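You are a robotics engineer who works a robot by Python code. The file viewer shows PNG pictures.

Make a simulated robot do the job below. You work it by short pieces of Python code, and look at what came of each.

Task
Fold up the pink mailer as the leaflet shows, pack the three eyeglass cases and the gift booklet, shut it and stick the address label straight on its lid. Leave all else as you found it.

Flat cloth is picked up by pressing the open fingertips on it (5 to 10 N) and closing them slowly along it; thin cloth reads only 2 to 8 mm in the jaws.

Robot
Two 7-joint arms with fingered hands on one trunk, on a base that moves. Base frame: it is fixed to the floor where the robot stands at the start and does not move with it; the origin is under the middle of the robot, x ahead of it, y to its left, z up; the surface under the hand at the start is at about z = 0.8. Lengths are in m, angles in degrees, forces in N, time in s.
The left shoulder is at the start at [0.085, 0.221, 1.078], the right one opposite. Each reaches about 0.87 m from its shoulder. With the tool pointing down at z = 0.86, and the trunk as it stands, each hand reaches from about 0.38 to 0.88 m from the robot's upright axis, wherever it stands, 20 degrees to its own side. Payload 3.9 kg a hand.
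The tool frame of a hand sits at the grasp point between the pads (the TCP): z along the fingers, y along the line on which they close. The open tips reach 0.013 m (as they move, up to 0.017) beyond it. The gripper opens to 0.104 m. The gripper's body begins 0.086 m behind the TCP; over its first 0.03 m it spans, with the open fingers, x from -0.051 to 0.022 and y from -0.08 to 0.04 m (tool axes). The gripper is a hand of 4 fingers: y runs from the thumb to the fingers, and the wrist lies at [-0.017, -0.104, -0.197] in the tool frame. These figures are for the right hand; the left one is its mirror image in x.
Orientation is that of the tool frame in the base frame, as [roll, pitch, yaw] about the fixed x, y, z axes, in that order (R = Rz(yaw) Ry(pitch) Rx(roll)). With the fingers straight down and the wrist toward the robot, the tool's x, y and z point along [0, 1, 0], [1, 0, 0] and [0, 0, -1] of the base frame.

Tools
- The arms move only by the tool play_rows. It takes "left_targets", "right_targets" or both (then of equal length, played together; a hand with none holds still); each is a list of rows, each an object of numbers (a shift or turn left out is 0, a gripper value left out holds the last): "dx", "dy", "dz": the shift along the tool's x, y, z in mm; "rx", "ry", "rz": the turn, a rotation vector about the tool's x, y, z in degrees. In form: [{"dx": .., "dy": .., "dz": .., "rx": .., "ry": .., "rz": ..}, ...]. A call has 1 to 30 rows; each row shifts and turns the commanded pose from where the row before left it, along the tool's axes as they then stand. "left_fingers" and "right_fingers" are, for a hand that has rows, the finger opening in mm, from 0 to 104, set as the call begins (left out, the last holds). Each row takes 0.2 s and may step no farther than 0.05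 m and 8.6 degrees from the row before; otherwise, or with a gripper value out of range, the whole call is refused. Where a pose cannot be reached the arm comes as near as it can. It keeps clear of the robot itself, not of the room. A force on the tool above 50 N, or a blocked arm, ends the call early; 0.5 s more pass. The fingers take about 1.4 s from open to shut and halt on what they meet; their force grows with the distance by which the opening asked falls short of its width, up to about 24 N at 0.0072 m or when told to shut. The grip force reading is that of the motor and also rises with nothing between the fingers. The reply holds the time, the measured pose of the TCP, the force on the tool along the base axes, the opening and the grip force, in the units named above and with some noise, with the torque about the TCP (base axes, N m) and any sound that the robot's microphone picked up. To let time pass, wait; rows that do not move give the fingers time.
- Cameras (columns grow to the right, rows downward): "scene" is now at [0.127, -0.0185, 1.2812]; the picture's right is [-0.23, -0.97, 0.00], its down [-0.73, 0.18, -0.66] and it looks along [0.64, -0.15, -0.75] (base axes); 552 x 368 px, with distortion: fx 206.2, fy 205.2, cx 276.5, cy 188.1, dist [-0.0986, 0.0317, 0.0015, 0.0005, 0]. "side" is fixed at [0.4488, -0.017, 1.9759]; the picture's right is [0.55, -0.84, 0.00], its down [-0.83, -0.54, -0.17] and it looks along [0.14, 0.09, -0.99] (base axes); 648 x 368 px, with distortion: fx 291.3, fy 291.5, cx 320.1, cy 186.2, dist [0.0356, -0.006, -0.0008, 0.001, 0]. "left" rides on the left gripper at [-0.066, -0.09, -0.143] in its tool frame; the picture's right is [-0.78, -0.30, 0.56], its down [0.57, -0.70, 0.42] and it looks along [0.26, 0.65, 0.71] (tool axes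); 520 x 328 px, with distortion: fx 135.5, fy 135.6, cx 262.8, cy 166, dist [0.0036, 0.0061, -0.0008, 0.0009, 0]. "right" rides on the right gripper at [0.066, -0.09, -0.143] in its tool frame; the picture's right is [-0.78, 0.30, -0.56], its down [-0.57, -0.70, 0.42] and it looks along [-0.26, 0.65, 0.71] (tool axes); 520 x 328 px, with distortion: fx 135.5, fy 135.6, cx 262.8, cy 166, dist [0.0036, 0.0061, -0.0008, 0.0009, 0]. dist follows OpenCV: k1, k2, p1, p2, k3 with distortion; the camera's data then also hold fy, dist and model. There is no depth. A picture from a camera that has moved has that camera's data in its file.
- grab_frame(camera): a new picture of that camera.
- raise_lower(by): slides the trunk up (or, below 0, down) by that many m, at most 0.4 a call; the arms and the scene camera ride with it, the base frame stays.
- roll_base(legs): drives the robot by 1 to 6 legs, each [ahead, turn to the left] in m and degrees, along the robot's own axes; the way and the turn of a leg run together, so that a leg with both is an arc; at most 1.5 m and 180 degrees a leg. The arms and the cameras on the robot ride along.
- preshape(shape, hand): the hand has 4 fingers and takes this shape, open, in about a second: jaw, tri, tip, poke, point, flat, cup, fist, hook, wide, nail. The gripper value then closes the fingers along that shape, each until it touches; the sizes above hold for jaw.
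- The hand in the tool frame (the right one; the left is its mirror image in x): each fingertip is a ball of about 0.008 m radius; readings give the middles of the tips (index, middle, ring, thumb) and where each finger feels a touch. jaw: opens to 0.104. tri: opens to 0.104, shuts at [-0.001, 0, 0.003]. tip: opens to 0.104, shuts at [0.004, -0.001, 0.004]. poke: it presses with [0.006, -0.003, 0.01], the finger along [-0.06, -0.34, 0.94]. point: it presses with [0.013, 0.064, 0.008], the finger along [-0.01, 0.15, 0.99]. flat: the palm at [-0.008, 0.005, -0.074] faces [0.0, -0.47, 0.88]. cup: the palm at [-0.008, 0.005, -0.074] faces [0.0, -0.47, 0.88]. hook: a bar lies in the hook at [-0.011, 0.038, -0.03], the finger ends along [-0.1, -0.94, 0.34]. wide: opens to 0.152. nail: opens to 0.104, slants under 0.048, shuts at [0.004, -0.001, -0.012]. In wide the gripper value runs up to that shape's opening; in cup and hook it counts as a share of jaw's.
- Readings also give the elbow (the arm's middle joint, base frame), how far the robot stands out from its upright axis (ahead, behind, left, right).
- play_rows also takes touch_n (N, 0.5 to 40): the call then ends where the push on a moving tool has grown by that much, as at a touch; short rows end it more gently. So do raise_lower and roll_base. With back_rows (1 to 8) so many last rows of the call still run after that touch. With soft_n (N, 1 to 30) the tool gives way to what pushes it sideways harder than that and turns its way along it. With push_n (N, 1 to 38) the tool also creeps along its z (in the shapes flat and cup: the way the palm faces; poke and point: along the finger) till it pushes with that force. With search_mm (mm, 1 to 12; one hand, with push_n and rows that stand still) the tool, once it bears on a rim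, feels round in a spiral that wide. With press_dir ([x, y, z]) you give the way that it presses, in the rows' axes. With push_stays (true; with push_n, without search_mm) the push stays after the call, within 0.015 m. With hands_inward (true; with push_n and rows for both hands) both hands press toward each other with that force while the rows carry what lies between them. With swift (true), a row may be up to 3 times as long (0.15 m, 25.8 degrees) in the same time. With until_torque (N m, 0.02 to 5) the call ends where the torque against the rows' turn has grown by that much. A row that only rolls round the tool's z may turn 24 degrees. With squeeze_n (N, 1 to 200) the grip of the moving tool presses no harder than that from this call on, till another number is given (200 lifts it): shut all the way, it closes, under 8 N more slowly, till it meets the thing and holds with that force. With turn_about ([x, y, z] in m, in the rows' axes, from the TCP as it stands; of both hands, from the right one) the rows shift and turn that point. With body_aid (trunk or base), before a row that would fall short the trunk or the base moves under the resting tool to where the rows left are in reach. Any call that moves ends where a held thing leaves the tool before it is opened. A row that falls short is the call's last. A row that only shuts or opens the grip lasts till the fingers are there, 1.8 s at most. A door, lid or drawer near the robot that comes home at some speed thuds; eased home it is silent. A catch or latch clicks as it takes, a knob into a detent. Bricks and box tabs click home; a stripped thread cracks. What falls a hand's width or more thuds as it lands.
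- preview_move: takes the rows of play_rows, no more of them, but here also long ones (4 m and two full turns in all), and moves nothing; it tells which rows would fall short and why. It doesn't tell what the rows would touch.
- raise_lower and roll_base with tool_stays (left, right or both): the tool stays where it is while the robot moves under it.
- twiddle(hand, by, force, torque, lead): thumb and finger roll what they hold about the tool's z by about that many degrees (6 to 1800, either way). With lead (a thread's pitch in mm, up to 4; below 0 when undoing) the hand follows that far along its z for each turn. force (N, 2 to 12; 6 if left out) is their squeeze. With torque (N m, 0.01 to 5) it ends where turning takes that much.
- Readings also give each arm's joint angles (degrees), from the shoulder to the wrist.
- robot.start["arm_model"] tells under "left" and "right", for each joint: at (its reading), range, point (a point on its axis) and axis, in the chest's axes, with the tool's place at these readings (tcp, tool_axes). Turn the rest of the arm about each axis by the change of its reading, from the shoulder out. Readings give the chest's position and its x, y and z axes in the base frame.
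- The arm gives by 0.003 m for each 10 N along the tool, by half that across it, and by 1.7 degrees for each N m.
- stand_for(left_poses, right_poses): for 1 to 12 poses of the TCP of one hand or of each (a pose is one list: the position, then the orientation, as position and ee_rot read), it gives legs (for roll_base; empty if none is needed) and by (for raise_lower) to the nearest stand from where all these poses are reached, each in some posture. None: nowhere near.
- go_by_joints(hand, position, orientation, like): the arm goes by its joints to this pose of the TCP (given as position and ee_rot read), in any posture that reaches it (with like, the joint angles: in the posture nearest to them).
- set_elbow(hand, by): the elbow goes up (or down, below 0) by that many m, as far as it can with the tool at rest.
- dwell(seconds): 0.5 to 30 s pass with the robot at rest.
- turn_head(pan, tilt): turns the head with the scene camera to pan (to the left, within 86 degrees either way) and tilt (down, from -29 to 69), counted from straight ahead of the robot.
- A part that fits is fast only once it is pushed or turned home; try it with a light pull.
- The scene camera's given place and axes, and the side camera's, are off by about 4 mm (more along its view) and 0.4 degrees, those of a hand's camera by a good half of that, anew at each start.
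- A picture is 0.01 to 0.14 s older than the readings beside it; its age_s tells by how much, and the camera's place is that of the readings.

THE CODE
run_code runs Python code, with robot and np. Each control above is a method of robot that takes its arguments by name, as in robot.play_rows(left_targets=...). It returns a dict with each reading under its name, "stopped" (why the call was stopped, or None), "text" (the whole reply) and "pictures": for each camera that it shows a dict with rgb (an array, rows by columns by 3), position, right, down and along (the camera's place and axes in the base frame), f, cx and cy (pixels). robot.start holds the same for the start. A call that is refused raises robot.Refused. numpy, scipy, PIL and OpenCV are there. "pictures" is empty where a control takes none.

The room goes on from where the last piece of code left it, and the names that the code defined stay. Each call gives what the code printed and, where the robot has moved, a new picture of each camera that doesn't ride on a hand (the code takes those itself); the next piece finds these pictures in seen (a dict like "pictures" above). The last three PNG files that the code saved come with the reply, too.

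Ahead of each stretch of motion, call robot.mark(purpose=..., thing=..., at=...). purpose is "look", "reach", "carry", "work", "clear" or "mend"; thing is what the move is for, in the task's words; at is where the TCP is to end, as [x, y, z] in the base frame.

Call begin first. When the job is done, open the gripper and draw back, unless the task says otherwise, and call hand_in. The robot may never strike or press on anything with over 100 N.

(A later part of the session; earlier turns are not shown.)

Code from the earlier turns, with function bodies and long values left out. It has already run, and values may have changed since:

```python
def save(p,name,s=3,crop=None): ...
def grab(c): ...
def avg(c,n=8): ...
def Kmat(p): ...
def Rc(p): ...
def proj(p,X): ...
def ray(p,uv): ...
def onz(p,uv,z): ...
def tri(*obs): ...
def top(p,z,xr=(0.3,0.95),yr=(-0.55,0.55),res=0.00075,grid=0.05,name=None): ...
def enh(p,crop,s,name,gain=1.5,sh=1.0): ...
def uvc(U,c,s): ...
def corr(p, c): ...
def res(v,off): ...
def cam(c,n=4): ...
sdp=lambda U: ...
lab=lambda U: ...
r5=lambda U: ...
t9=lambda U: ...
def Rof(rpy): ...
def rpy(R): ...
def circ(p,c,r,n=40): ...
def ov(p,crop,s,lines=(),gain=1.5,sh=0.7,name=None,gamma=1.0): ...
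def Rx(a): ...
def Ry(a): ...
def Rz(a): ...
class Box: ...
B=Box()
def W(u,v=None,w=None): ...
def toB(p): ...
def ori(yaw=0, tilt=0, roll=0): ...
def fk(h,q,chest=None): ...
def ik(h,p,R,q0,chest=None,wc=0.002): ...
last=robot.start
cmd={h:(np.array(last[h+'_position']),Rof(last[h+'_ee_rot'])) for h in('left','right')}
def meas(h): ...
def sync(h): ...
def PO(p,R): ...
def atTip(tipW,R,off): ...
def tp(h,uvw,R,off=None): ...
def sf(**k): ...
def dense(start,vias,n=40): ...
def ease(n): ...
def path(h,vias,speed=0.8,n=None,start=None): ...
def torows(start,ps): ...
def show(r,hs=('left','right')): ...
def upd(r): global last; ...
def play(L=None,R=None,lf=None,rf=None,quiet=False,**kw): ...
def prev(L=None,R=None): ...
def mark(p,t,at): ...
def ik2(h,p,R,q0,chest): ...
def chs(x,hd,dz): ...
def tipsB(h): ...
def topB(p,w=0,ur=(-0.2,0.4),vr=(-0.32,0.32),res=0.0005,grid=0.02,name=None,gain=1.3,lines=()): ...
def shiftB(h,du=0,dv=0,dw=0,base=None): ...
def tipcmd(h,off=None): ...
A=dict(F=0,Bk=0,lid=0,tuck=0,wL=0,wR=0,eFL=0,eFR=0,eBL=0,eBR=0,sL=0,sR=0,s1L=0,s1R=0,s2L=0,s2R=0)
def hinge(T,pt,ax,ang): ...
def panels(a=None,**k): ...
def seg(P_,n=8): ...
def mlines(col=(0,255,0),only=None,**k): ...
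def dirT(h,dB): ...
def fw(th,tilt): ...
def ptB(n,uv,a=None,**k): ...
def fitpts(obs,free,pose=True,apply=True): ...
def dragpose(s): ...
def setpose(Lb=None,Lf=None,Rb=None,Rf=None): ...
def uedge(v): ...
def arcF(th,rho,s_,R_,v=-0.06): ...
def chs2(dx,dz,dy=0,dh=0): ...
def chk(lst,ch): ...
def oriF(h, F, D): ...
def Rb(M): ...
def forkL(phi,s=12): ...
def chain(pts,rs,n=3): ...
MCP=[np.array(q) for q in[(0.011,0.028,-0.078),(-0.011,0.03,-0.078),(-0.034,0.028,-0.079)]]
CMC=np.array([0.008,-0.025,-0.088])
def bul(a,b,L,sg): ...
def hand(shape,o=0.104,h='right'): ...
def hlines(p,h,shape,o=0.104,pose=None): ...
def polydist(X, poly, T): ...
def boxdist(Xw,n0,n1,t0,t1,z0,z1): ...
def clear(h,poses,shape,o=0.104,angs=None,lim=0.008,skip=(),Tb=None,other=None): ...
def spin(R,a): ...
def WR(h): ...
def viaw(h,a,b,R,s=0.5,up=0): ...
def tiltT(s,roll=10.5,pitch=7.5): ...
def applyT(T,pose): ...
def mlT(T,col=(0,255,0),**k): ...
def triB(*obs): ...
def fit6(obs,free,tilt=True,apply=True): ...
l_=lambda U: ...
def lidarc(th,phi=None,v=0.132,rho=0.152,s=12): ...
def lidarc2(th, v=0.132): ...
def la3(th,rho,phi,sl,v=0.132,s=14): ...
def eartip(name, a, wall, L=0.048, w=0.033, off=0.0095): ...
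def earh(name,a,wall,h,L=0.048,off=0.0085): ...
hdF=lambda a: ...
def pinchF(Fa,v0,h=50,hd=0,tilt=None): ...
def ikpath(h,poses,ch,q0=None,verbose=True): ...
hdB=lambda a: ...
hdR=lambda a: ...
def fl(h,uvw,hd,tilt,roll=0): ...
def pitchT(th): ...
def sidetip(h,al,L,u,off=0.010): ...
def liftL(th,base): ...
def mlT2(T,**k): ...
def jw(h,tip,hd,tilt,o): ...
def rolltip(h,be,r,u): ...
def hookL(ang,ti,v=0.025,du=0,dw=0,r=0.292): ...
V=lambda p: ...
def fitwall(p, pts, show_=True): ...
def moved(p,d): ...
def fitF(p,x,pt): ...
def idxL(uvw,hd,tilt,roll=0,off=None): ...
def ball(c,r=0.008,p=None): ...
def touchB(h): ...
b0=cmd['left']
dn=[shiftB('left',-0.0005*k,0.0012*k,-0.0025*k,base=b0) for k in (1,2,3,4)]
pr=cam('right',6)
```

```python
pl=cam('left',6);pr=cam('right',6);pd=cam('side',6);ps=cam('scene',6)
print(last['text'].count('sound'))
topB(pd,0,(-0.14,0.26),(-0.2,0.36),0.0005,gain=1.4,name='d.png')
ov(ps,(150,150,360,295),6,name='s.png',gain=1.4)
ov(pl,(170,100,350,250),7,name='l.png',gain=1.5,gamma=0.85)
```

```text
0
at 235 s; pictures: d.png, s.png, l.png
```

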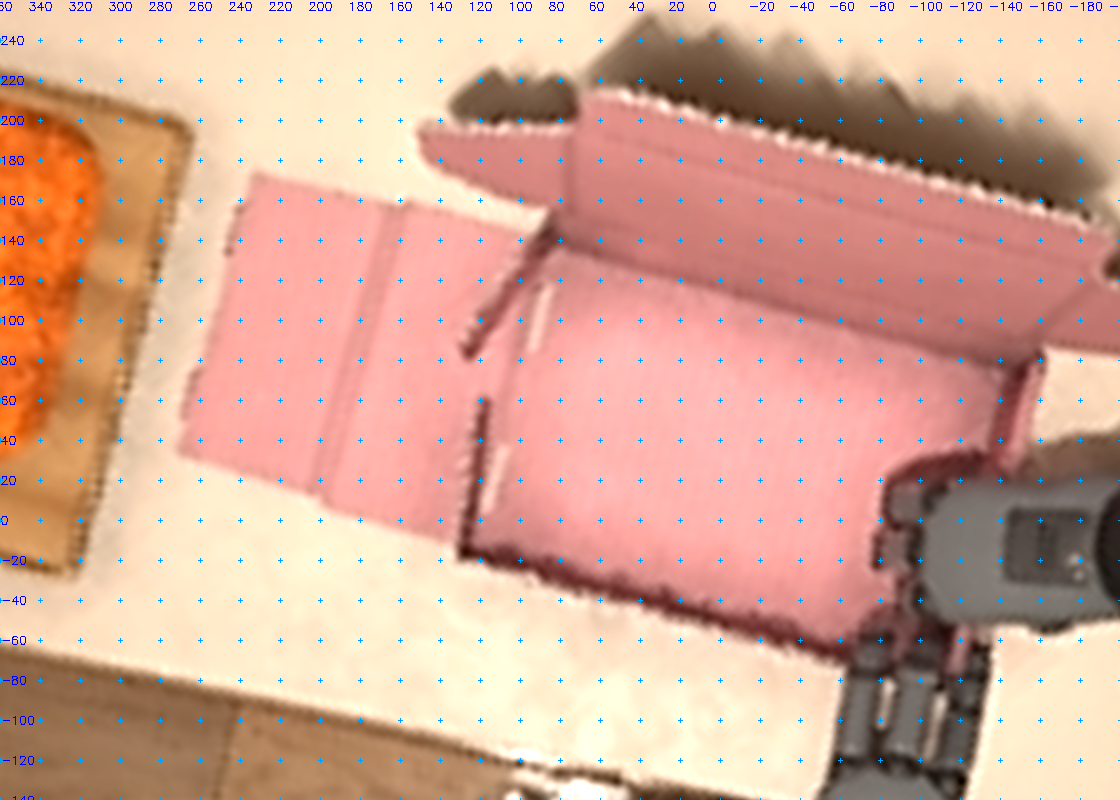

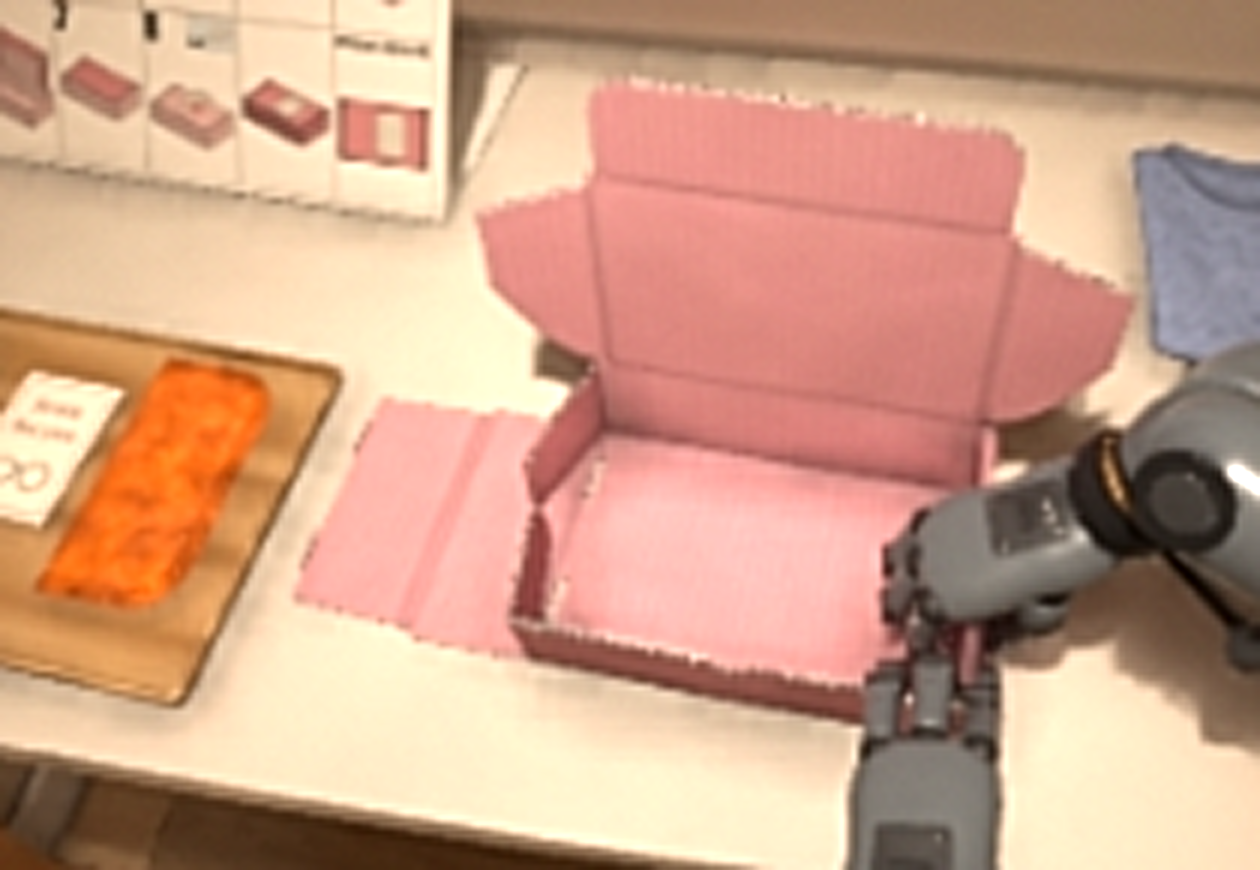

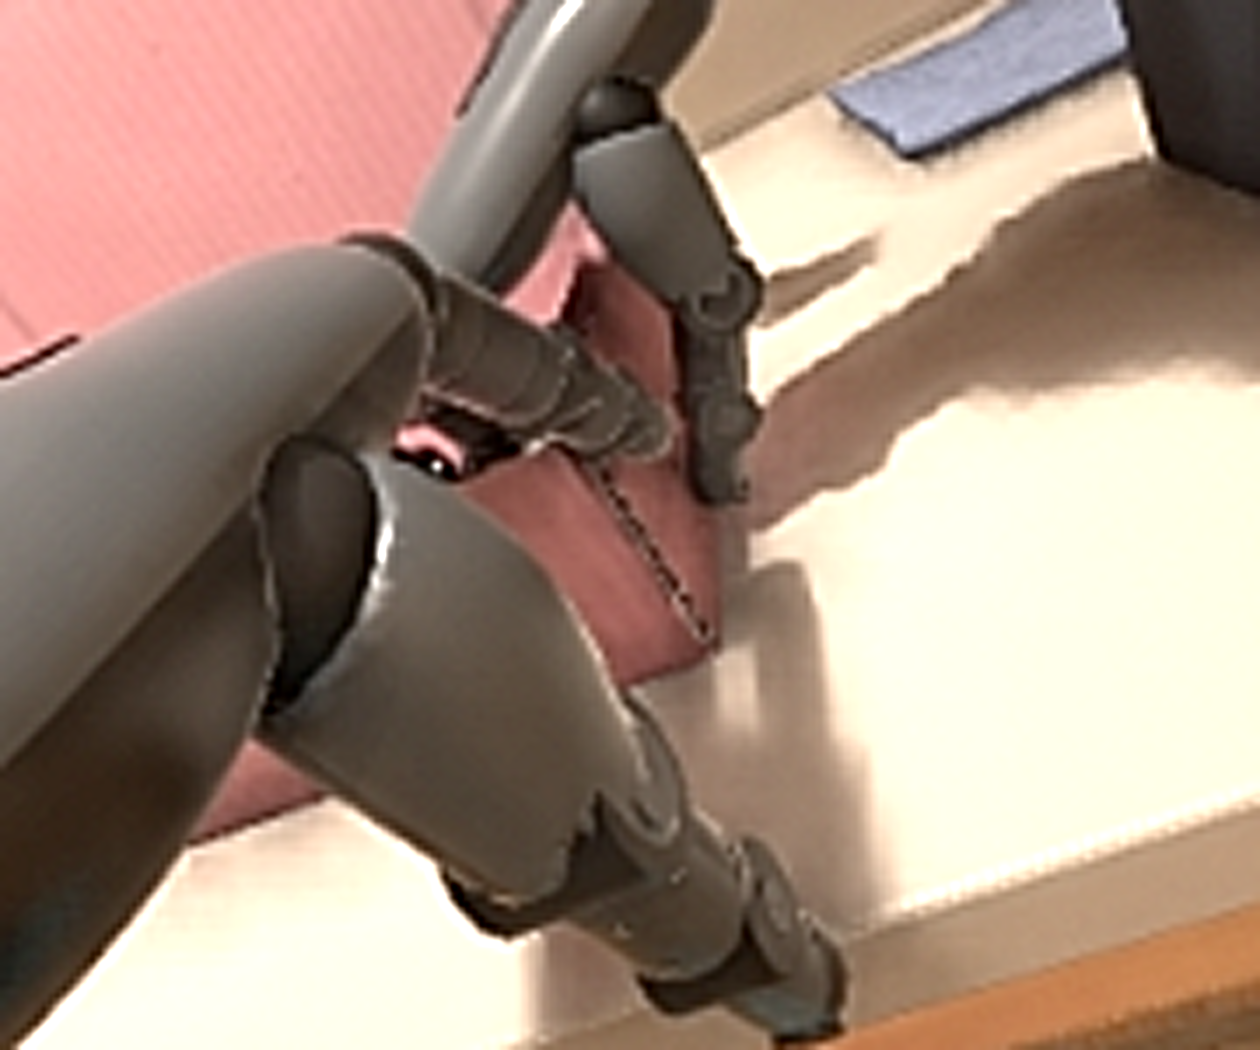

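```python
setpose(Lb=(101.5,88.3),Lf=(20.5,110.3))
A.update(F=87,Bk=84,lid=0,tuck=5,eFL=88,eBL=68,s1R=68,s2R=110,sR=90)
topB(pd,0,(-0.12,0.14),(-0.16,0.3),0.0004,gain=1.4,name='d.png')
print(toB(meas('right')[0])*1000,toB(meas('left')[0])*1000,touchB('right'),touchB('left'))
print('right heading',last['right_ee_rot'][2]-90-B.yaw)
print(MCP,CMC)
ov(pr,(195,100,325,230),8,name='r.png',gain=1.9,lines=mlines(only=['sR','s1R','F']))
ch=chs2(0,0)
for ti,ro in [(18,20),(18,-20),(12,25),(12,-25),(15,-15)]:
    P_=(W(0.010,-0.119,0.016),ori(87,ti,ro))
    print(ti,ro,'wrist',np.round(toB(P_[0]+P_[1]@[-0.017,-0.104,-0.197])*1000),'cam',np.round(toB(P_[0]+P_[1]@[0.066,-0.09,-0.143])*1000))
    clear('right',[P_],'jaw',0.004,lim=0.012,skip=('s2R','eFR','eBR','sR'));ikpath('right',[P_],ch)
```

```text
shift [ 30.4643 -13.127 ] -15.19524852681988 now [ 0.5308 -0.0977  0.803 ] -20.915600365557932 n 0.5355938671600867 t 0.06673929514996621
[ -30.9969 -118.6608   19.4   ] [-121.4526 -125.3967   34.9   ] [array([ -41.7, -111.9,   14.6]), None, None, array([ -28.2, -121.4,   16.2])] [array([ -80.5, -121.6,   69.2]), array([ -70.4, -112.6,   51.5]), array([-85.3, -79.1,  72.1]), None]
right heading 101.11560036555792
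[array([ 0.011,  0.028, -0.078]), array([-0.011,  0.03 , -0.078]), array([-0.034,  0.028, -0.079])] [ 0.008 -0.025 -0.088]
18 20 wrist [  71. -282.  156.] cam [ -22. -247.  140.]
    right ('palm', 'Bk') [(0, 7)]
    right ('palm', 'lid') [(0, 9)]
    right ('palm', 'wR') [(0, 0)]
    right ('palm', 's1R') [(0, -1)]
    right ('index', 'base') [(0, 10)]
    right ('index', 's1R') [(0, -4)]
    right ('middle', 'table') [(0, 7)]
    right ('middle', 'base') [(0, 4)]
    right ('middle', 's1R') [(0, -5)]
    right ('ring', 'table') [(0, 4)]
    right ('ring', 'base') [(0, 1)]
    right ('ring', 'Bk') [(0, 8)]
    right ('ring', 'lid') [(0, 7)]
    right ('ring', 'wR') [(0, 5)]
    right ('ring', 's1R') [(0, -8)]
    right ('thumb', 'table') [(0, 6)]
    right ('thumb', 'base') [(0, 4)]
    0 [ 12.  40. -28.  93.  97. -65. -54.] 0.0
18 -20 wrist [ -35. -277.  168.] cam [ -96. -243.   95.]
    right ('palm', 's1R') [(0, 6)]
    right ('index', 'table') [(0, 8)]
    right ('index', 'base') [(0, 5)]
    right ('index', 's1R') [(0, -6)]
    right ('middle', 'base') [(0, 12)]
    right ('middle', 's1R') [(0, 2)]
    right ('ring', 's1R') [(0, 2)]
    right ('thumb', 'table') [(0, 6)]
    right ('thumb', 'base') [(0, 4)]
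    0 [  4.  57. -43. 116.  76. -24. -63.] 0.0
12 25 wrist [  90. -266.  164.] cam [  -5. -236.  154.]
    right ('wrist', 'wR') [(0, 10)]
    right ('palm', 'Bk') [(0, -4)]
    right ('palm', 'lid') [(0, -2)]
    right ('palm', 'wR') [(0, -7)]
    right ('palm', 's1R') [(0, -9)]
    right ('index', 'base') [(0, 10)]
    right ('index', 's1R') [(0, 0)]
    right ('middle', 'table') [(0, 5)]
    right ('middle', 'base') [(0, 2)]
    right ('middle', 's1R') [(0, 1)]
    right ('ring', 'table') [(0, 0)]
    right ('ring', 'base') [(0, -2)]
    right ('ring', 'Bk') [(0, 0)]
    right ('ring', 'lid') [(0, -1)]
    right ('ring', 'wR') [(0, -1)]
    right ('ring', 's1R') [(0, -9)]
    right ('thumb', 'table') [(0, 7)]
    right ('thumb', 'base') [(0, 6)]
    0 [ 19.  42. -34.  90.  99. -67. -49.] 0.0
12 -25 wrist [ -54. -259.  178.] cam [-107. -231.   98.]
    right ('palm', 's1R') [(0, 0)]
    right ('index', 'table') [(0, 6)]
    right ('index', 'base') [(0, 4)]
    right ('index', 's1R') [(0, 1)]
    right ('middle', 'base') [(0, 11)]
    right ('middle', 's1R') [(0, 6)]
    right ('ring', 's1R') [(0, 6)]
    right ('thumb', 'table') [(0, 7)]
    right ('thumb', 'base') [(0, 6)]
    0 [ 19.  65. -67. 102. -53.   6.  68.] 0.0
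15 -15 wrist [ -24. -269.  178.] cam [ -90. -238.  110.]
    right ('palm', 's1R') [(0, 7)]
    right ('index', 'table') [(0, 8)]
    right ('index', 'base') [(0, 5)]
    right ('index', 's1R') [(0, -2)]
    right ('middle', 'base') [(0, 10)]
    right ('middle', 's1R') [(0, 4)]
    right ('ring', 's1R') [(0, 3)]
    right ('thumb', 'table') [(0, 6)]
    right ('thumb', 'base') [(0, 5)]
    0 [  4.  54. -40. 115.  72. -32. -56.] 0.0
at 235 s; pictures: d.png, r.png
```

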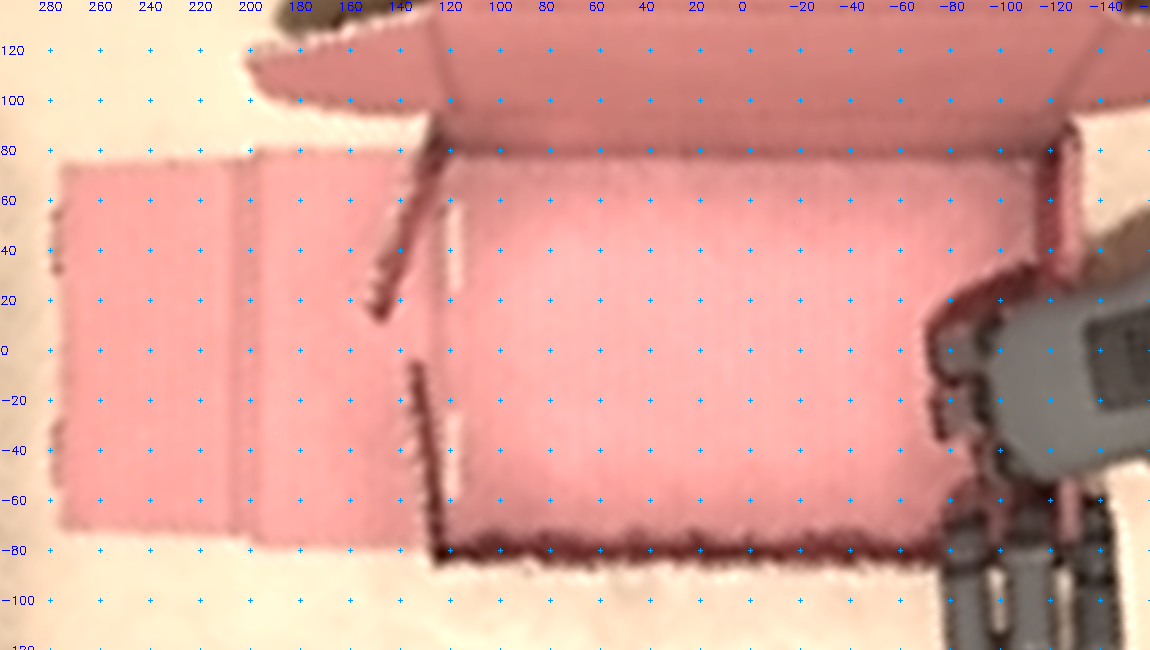

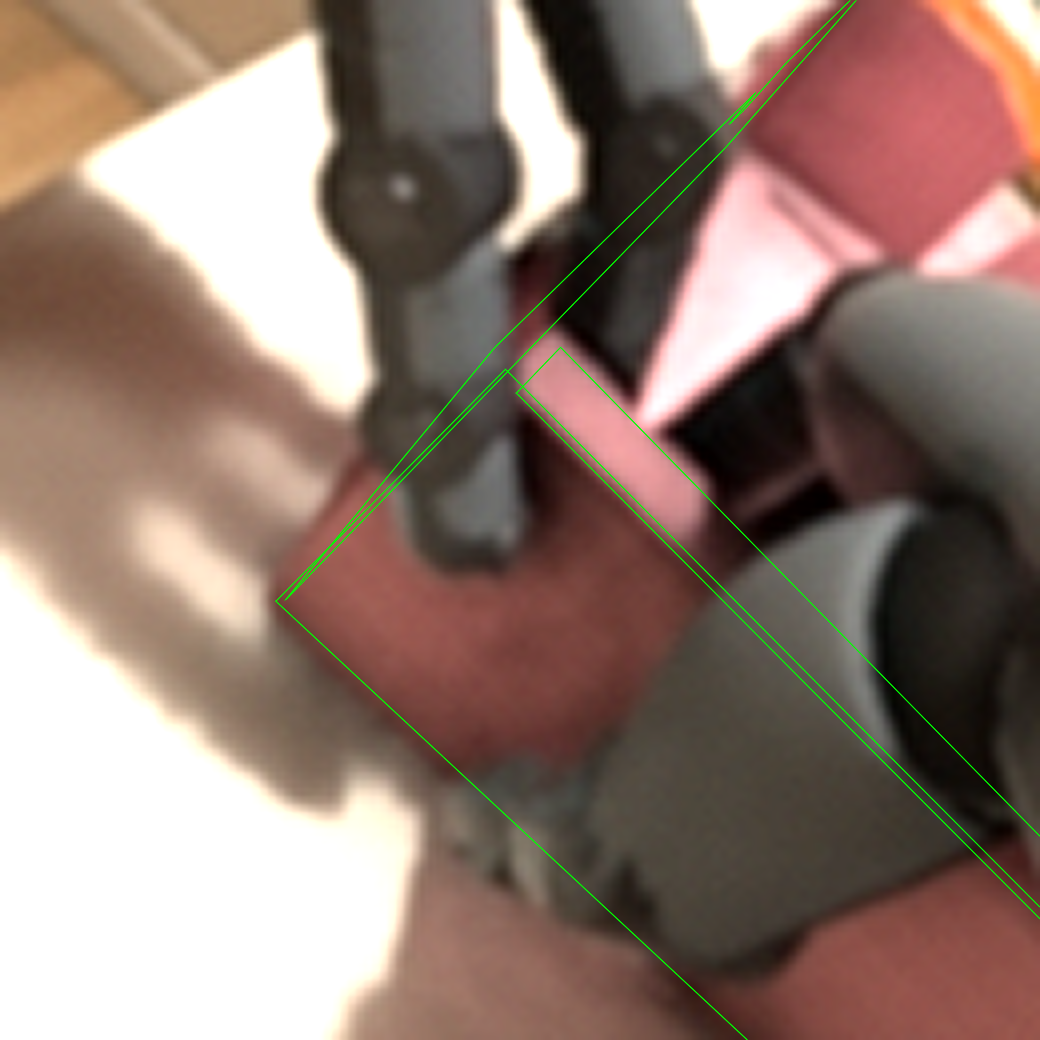

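```python
sync('left');sync('right')
l1=shiftB('left',0.0,0.002,0.035);l2=(W(-0.125,-0.07,0.115),ori(-5,24,-6));l3=(W(-0.11,0.06,0.135),ori(-10,25,0))
Lp=path('left',[l1,l2,l3],speed=0.6)
r1=(W(-0.031,-0.1175,0.022),ori(89,11,10))
Rp=[cmd['right']]*3+path('right',[r1],n=5)
clear('left',Lp,'jaw',0.094,other=('right','jaw',0.004,[Rp[min(i,len(Rp)-1)] for i in range(len(Lp))]),lim=0.002)
clear('right',[r1],'jaw',0.004,lim=0.012,skip=('s2R','eFR','eBR','sR'))
rr=prev(L=Lp,R=Rp)
if 'every row is in reach' in rr['text']:
    mark('mend','top strip of the right side wall',r1[0])
    r=play(L=Lp,R=Rp,rf=0,squeeze_n=4)
    print(tipsB('right'),touchB('right'))
    pl=cam('left',6);pr=cam('right',6)
    c=proj(pl,W(0,-0.118,0.05));print(c)
    ov(pl,(c[0]-60,c[1]-60,c[0]+60,c[1]+60),9,name='l.png',gain=1.5,gamma=0.85)
    ov(pr,(195,100,325,230),8,name='r.png',gain=1.9)
```

```text
left ('index', 'eFR') [(0, -1)]
    left ('index', 'sR') [(0, -4)]
    left ('index', 's1R') [(0, -4)]
    left ('middle', 'F') [(0, 2)]
    left ('middle', 's1R') [(0, 1)]
    left ('middle', 's2R') [(0, -1)]
    left ('middle', 'hand') [(0, -6), (1, -7), (2, -7)]
    left ('ring', 'F') [(0, -4)]
    left ('ring', 'hand') [(0, -2), (1, -2)]
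    left ('index', 'hand') [(1, 0), (2, -5)]
    right ('palm', 's1R') [(0, 10)]
    right ('index', 's1R') [(0, 5)]
    right ('middle', 'base') [(0, 11)]
    right ('middle', 's1R') [(0, 9)]
    right ('ring', 'base') [(0, 11)]
    right ('ring', 's1R') [(0, 5)]
    right ('thumb', 'base') [(0, 11)]
every row is in reach
left fingertips at the last pose, as now bent (base frame): [[0.488, -0.037, 0.954], [0.5, -0.017, 0.954], [0.513, 0.003, 0.958], [0.404, 0.025, 0.908]]
right fingertips at the last pose, as now bent (base frame): [[0.457, -0.18, 0.823], [0.474, -0.189, 0.821], [0.495, -0.192, 0.821], [0.455, -0.205, 0.82]]
t 238.3 stopped None
  left B [-111.1   60.8  132.1] err [-1.1  0.8 -2.9] ang 0.7 F [-0.5  0.9 -0.2] M [0.02 0.02 0.03] w 0.0929 gf 0.0 q [-12.  57. -56. 137. -42. -46.  74.]
  right B [ -29.5 -117.9   21.5] err [ 1.5 -0.4 -0.5] ang 0.4 F [ 0.4  0.3 -0.2] M [-0.05  0.01  0.01] w 0.0057 gf 4.1 q [  7.  47. -33. 111.  83. -58. -47.]
  > right_touch: [[0.0084, 0.0063, 0.0031], -, -, [-0.0009, -0.0041, 0.0047]]
  > left joints allow a turn about the tool's z of: [110.0, -90.0]
  > right joints allow a turn about the tool's z of: [140.0, -170.0]
[[ -37.7095 -106.0001   20.8716]
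 [ -18.7221 -104.816    18.9328]
 [   1.949  -100.9884   19.8007]
 [ -29.8277 -127.7545   16.1952]] [array([ -37.9, -110.9,   21.2]), None, None, array([ -29.6, -121. ,   16. ])]
[343.1075 137.2684]
at 238 s; pictures: scene, side, l.png, r.png
```

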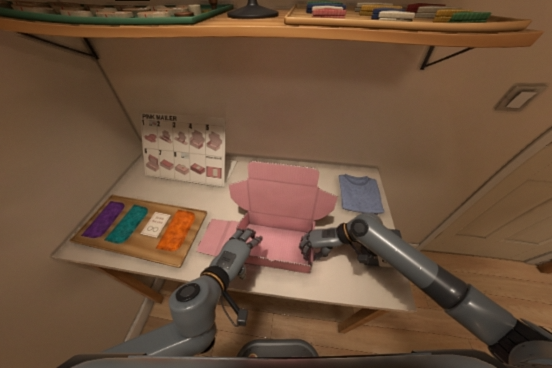

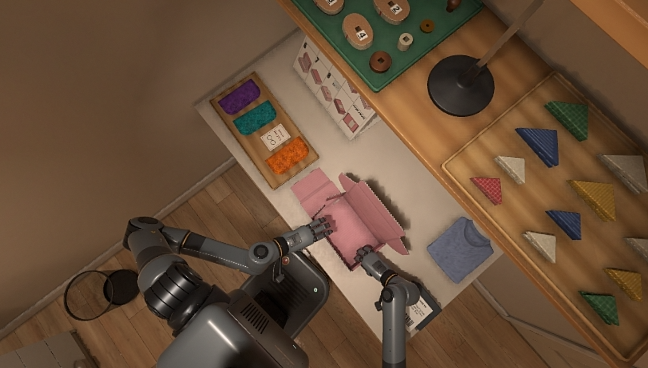

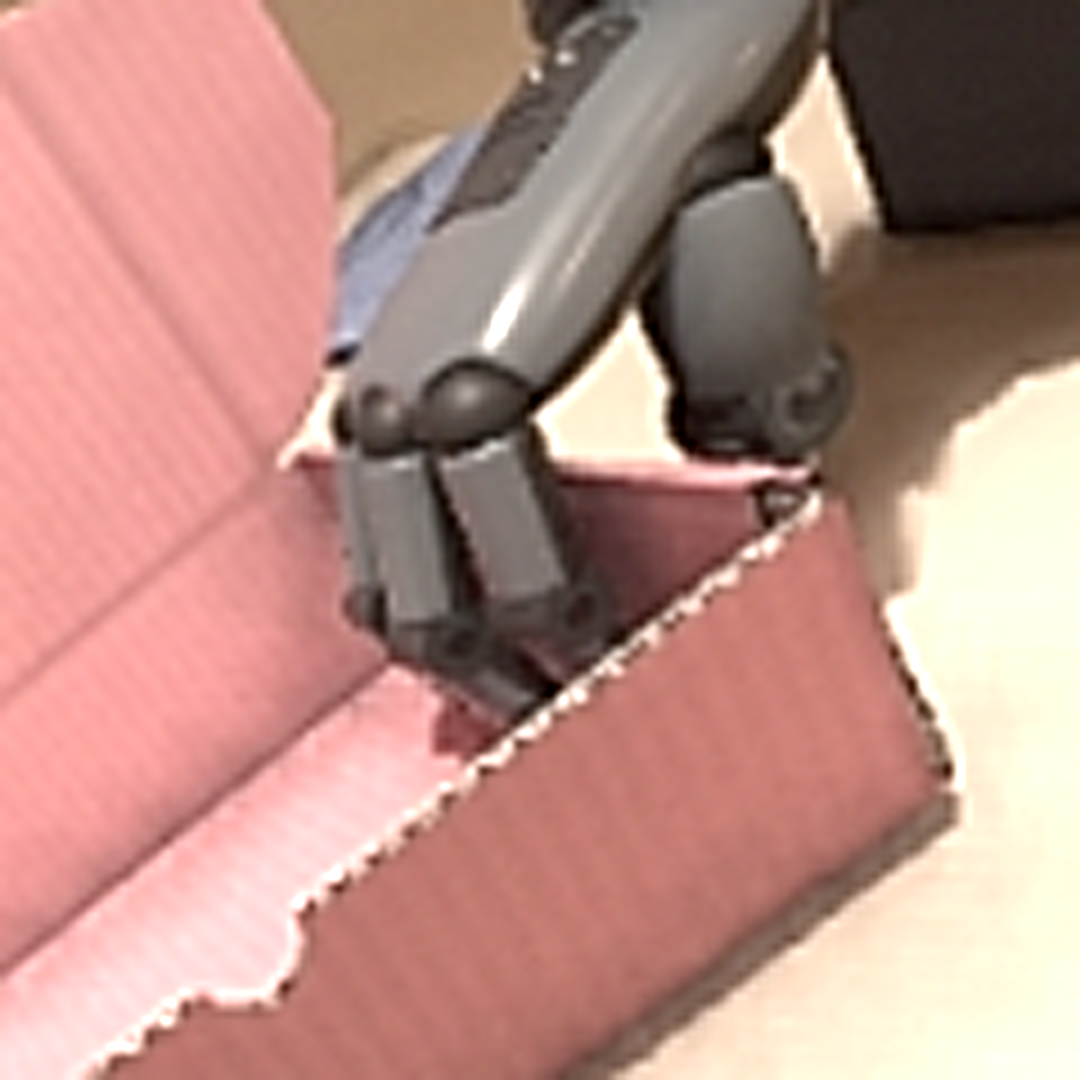

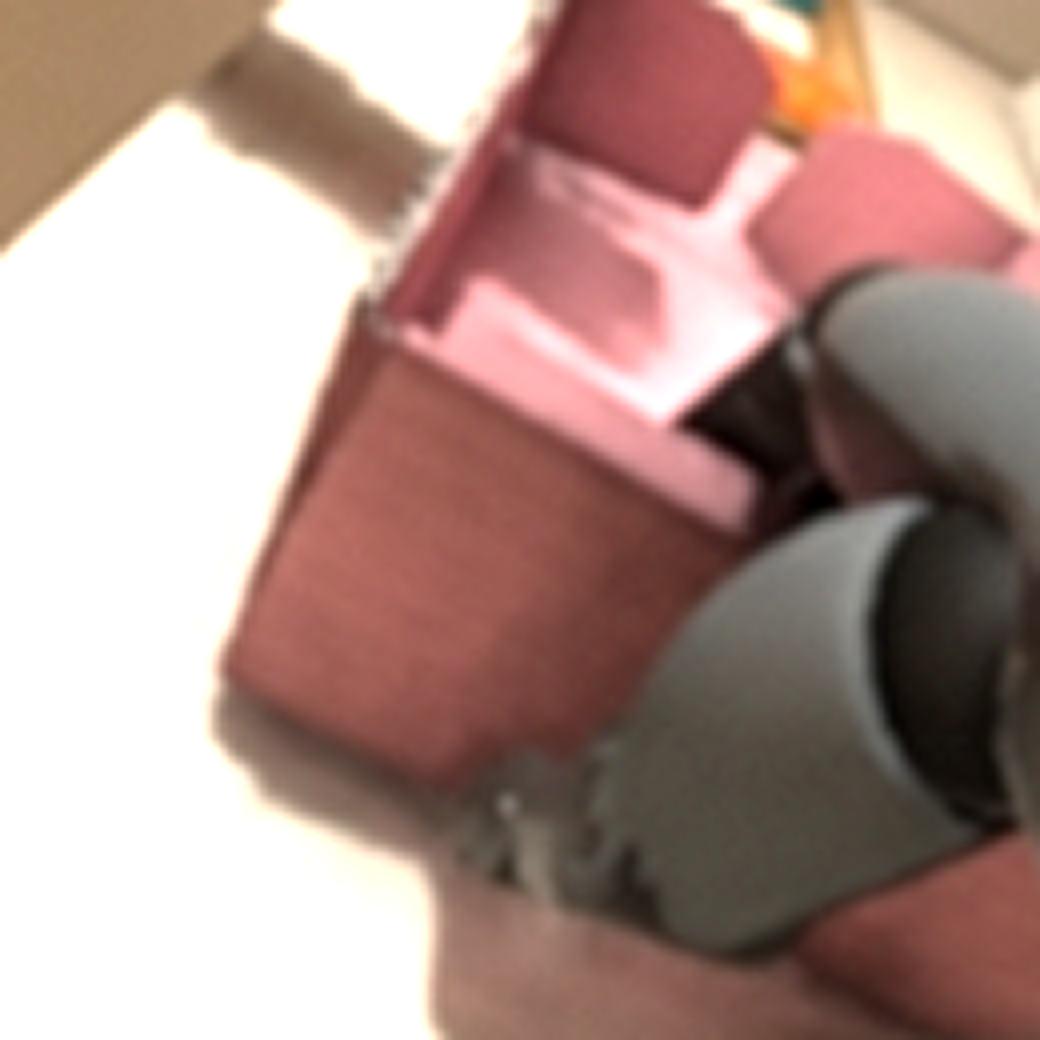

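```python
pl=cam('left',16);pr=cam('right',16)
cL=(355,118,385,143);cR=(235,128,265,153)
ov(pl,cL,36,name='l.png',gain=1.5,gamma=0.85,sh=0.4)
ov(pr,cR,36,name='r.png',gain=1.6,sh=1.0)
```

```text
at 238 s; pictures: l.png, r.png
```

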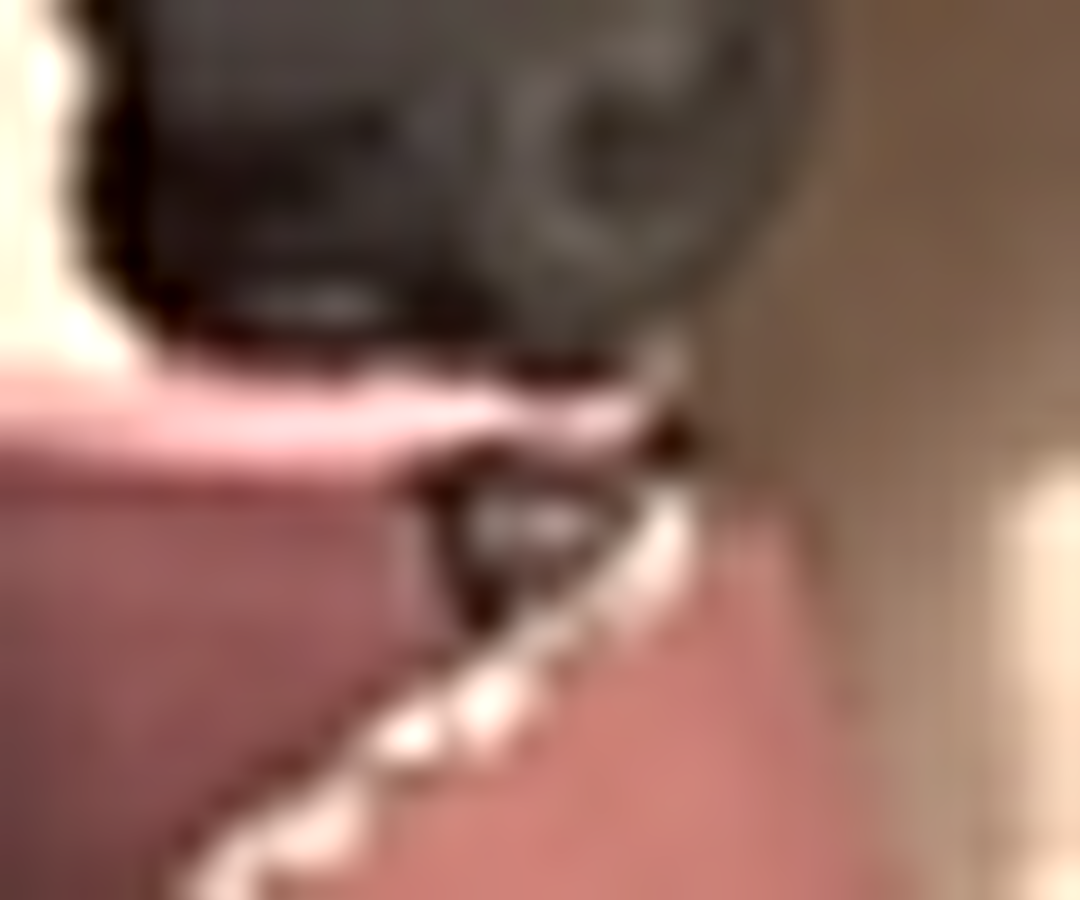

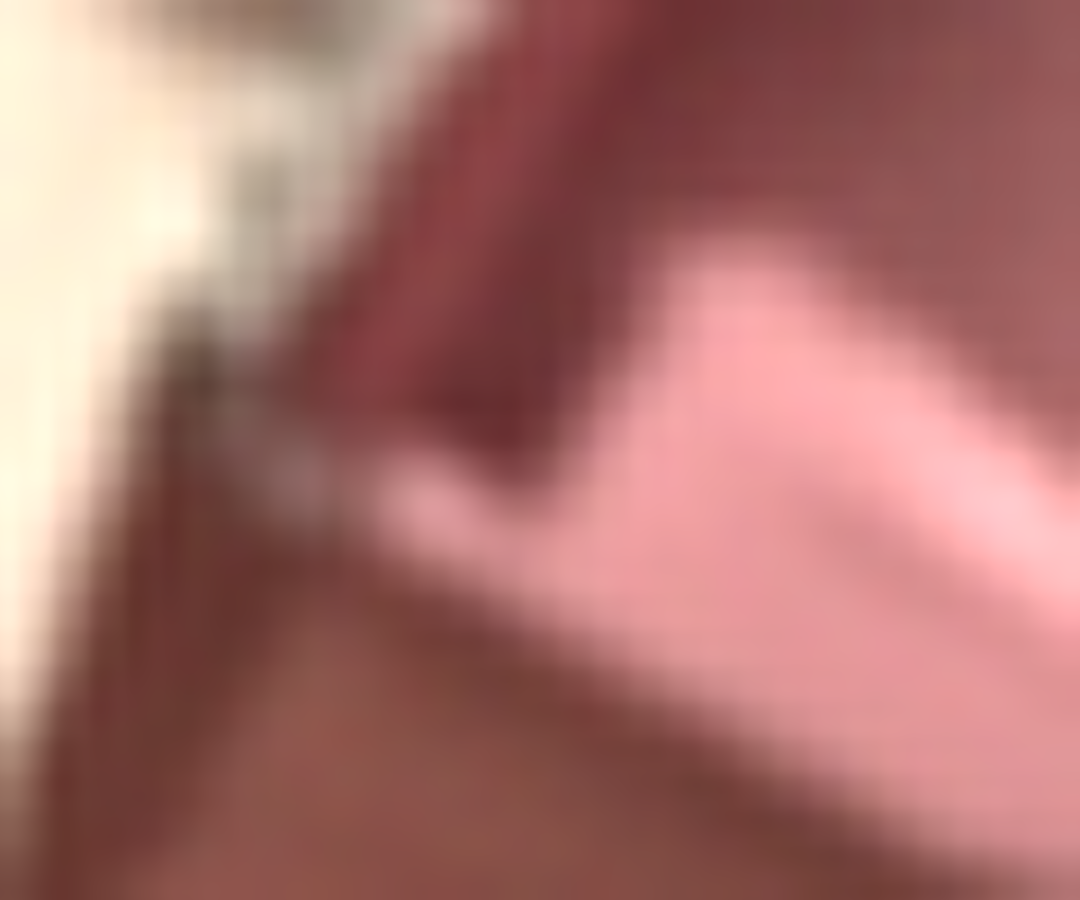

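```python
f=lambda a,b:triB((pl,uvc(a,cL[:2],36)),(pr,uvc(b,cR[:2],36)))
print('inner',f((410,470),(715,215)))
print('outer',f((665,400),(345,535)))
print('F corner',f((720,490),(185,310)))
print('foot',triB((pl,uvc((958,783),(283,77),9)),(pr,uvc((220,668),(195,100),8))))
print(toB(pl['position'])*1000,toB(pr['position'])*1000)
S=hand('jaw',0.008,'right');p,R=meas('right')
lines=[]
for n,v in S.items():
    if n in('palm','index','thumb','middle','ring'):
        for q in v: lines.append((ball(p+R@q[:3],q[3],pl),(0,255,0) if n=='palm' else (0,200,255)))
ov(pl,(283,77,403,197),9,name='l.png',gain=1.5,gamma=0.85,lines=lines)
```

```text
inner (array([ -76. , -110.3,   87.2]), [array([-1.2, -0.4]), array([-1.6,  0.5])])
outer (array([ -78.9, -121. ,   81.3]), [array([0.8, 0.1]), array([ 1. , -0.2])])
F corner (array([ -85.8, -116.1,   81.8]), [array([0.5, 0.1]), array([ 0.7, -0.1])])
foot (array([ -82.4, -120.1,    7.6]), [array([-0.3, -0. ]), array([-0.3,  0.1])])
[-261.6775   21.0723  226.3409] [ -75.6716 -232.3513  155.0349]
at 238 s; pictures: l.png
```

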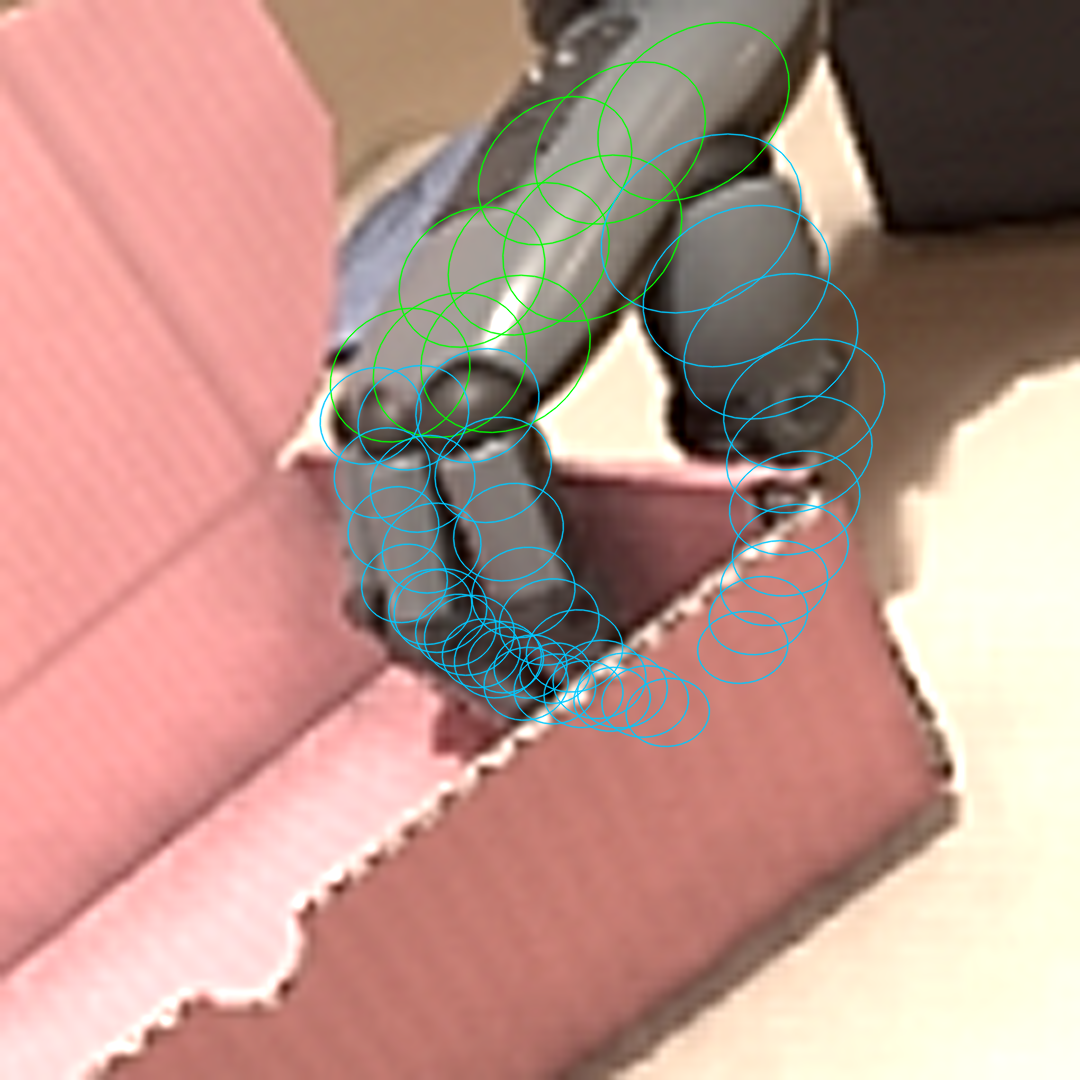

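```python
def dens(S):
    out={}
    for n,v in S.items():
        if n=='palm':
            out[n]=np.array([(x,y,z,0.0135) for x in np.linspace(-0.035,0.008,9) for y,z in np.linspace((-0.03,-0.108),(0.018,-0.084),12)])
        else: out[n]=v
    return out
Sx=dens(hand('jaw',0.006,'right'))
for ti in (2,6,10,14):
  for ro in (15,20,25,30,-25,-32):
    R=ori(88,ti,ro);Rbx=Rz(-B.yaw)@R;res={}
    for n,v in Sx.items():
        X=v[:,:3]@Rbx.T*1000+[-31,-117.5,0];r_=v[:,3]*1000
        dv=X[:,1]+111.5;m=np.abs(dv)<r_
        if n in('palm','index','middle','ring'):
            m&=X[:,2]>35
            if m.any(): res[n]=round(73-(X[m,2]-np.sqrt(r_[m]**2-dv[m]**2)).min())
    fl_=max((-(v[:,:3]@Rbx.T*1000)[:,2]+v[:,3]*1000).max() for n,v in Sx.items() if n in('ring','middle','index','thumb'))
    print(ti,ro,res,'floor at',round(fl_))
```

```text
2 15 {'palm': 12} floor at 15
2 20 {'palm': 17} floor at 17
2 25 {'palm': 23} floor at 20
2 30 {'palm': 29} floor at 22
2 -25 {'palm': 10} floor at 14
2 -32 {'palm': 16} floor at 14
6 15 {'palm': 13} floor at 14
6 20 {'palm': 18} floor at 17
6 25 {'palm': 24} floor at 19
6 30 {'palm': 30} floor at 22
6 -25 {'palm': 12} floor at 13
6 -32 {'palm': 17} floor at 14
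10 15 {'palm': 12, 'index': -1, 'middle': 3, 'ring': 11} floor at 13
10 20 {'palm': 17, 'index': 1, 'middle': 6, 'ring': 16} floor at 16
10 25 {'palm': 22, 'index': 3, 'middle': 10, 'ring': 22} floor at 19
10 30 {'palm': 29, 'index': 5, 'middle': 15, 'ring': 30} floor at 21
10 -25 {'palm': 12, 'index': 9, 'middle': -4, 'ring': -9} floor at 12
10 -32 {'palm': 18, 'index': 14, 'ring': -8} floor at 13
14 15 {'palm': 7, 'index': 12, 'middle': 12, 'ring': 22} floor at 13
14 20 {'palm': 12, 'index': 13, 'middle': 15, 'ring': 26} floor at 15
14 25 {'palm': 17, 'index': 14, 'middle': 19, 'ring': 32} floor at 18
14 30 {'palm': 23, 'index': 16, 'middle': 23, 'ring': 37} floor at 20
14 -25 {'palm': 10, 'index': 21, 'middle': 3, 'ring': 2} floor at 12
14 -32 {'palm': 16, 'index': 26, 'middle': 6, 'ring': 2} floor at 12
at 238 s; pictures: none, as the robot has not moved
```

```python
r2=(W(-0.033,-0.1175,0.029),ori(88,7,28))
dn=[shiftB('right',0,0,-d,base=r2) for d in (0.002,0.004,0.006,0.008)]
Rp=path('right',[r2],n=4)+dn
clear('right',[r2,dn[-1]],'jaw',0.004,lim=0.012,skip=('s2R','eFR','eBR','sR'))
rr=prev(R=Rp)
if 'every row is in reach' in rr['text']:
    mark('work','top strip of the right side wall',dn[1][0])
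    r=play(R=Rp,rf=0,squeeze_n=4,touch_n=7)
    print(tipsB('right'),touchB('right'))
    pl=cam('left',6);pr=cam('right',6)
    ov(pl,(283,77,403,197),9,name='l.png',gain=1.5,gamma=0.85)
    ov(pr,(195,100,325,230),8,name='r.png',gain=1.9)
```

```text
right ('palm', 's1R') [(0, -3), (1, -10)]
    right ('index', 's1R') [(0, 9), (1, 8)]
    right ('middle', 's1R') [(0, 10), (1, 8)]
    right ('ring', 'table') [(0, 11), (1, 3)]
    right ('ring', 'base') [(0, 8), (1, 0)]
    right ('ring', 's1R') [(0, 4), (1, 1)]
    right ('middle', 'table') [(1, 8)]
    right ('middle', 'base') [(1, 6)]
    right ('thumb', 'base') [(1, 11)]
every row is in reach
right fingertips at the last pose, as now bent (base frame): [[0.454, -0.182, 0.824], [0.471, -0.186, 0.816], [0.49, -0.191, 0.81], [0.452, -0.205, 0.818]]
t 240.4 stopped stopped in row 8 (right hand): the force on the tool changed by as much as was asked; the commanded pose now lies on the row's line, as far along as the tool got
  left B [-111.5   60.6  132.3] err [-1.5  0.6 -2.7] ang 0.7 F [ 0.2 -0.2  0.3] M [-0.03  0.01  0.  ] w 0.0929 gf 0.2 q [-12.  57. -56. 137. -42. -46.  74.]
  right B [ -32.5 -117.8   26.9] err [ 0.5 -0.3  5.9] ang 0.9 F [ 0.8 -0.5  3. ] M [ 0.04 -0.38 -0.09] w 0.0049 gf 4.0 q [ 15.  44. -34. 100.  93. -70. -40.]
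  > right_touch: [[0.0072, 0.0053, 0.0037], [-0.0104, 0.007, 0.0033], [-0.0353, 0.0167, 0.0077], [0.0002, -0.0044, 0.0033]]
  > right joints allow a turn about the tool's z of: [190.0, -140.0]
  > stopped in row 8 (right hand): the force on the tool changed by as much as was asked; the commanded pose now lies on the row's line, as far along as the tool got
[[ -40.4946 -106.0067   27.34  ]
 [ -23.1512 -104.6783   18.9662]
 [  -3.4212  -99.6035   14.7492]
 [ -34.4279 -128.0226   23.8494]] [array([ -40. , -111.8,   27.5]), array([ -24.1, -110.8,   20. ]), array([  -3. , -101.4,    5.9]), array([ -34.6, -121.7,   23.6])]
at 240 s; pictures: scene, side, l.png, r.png
```

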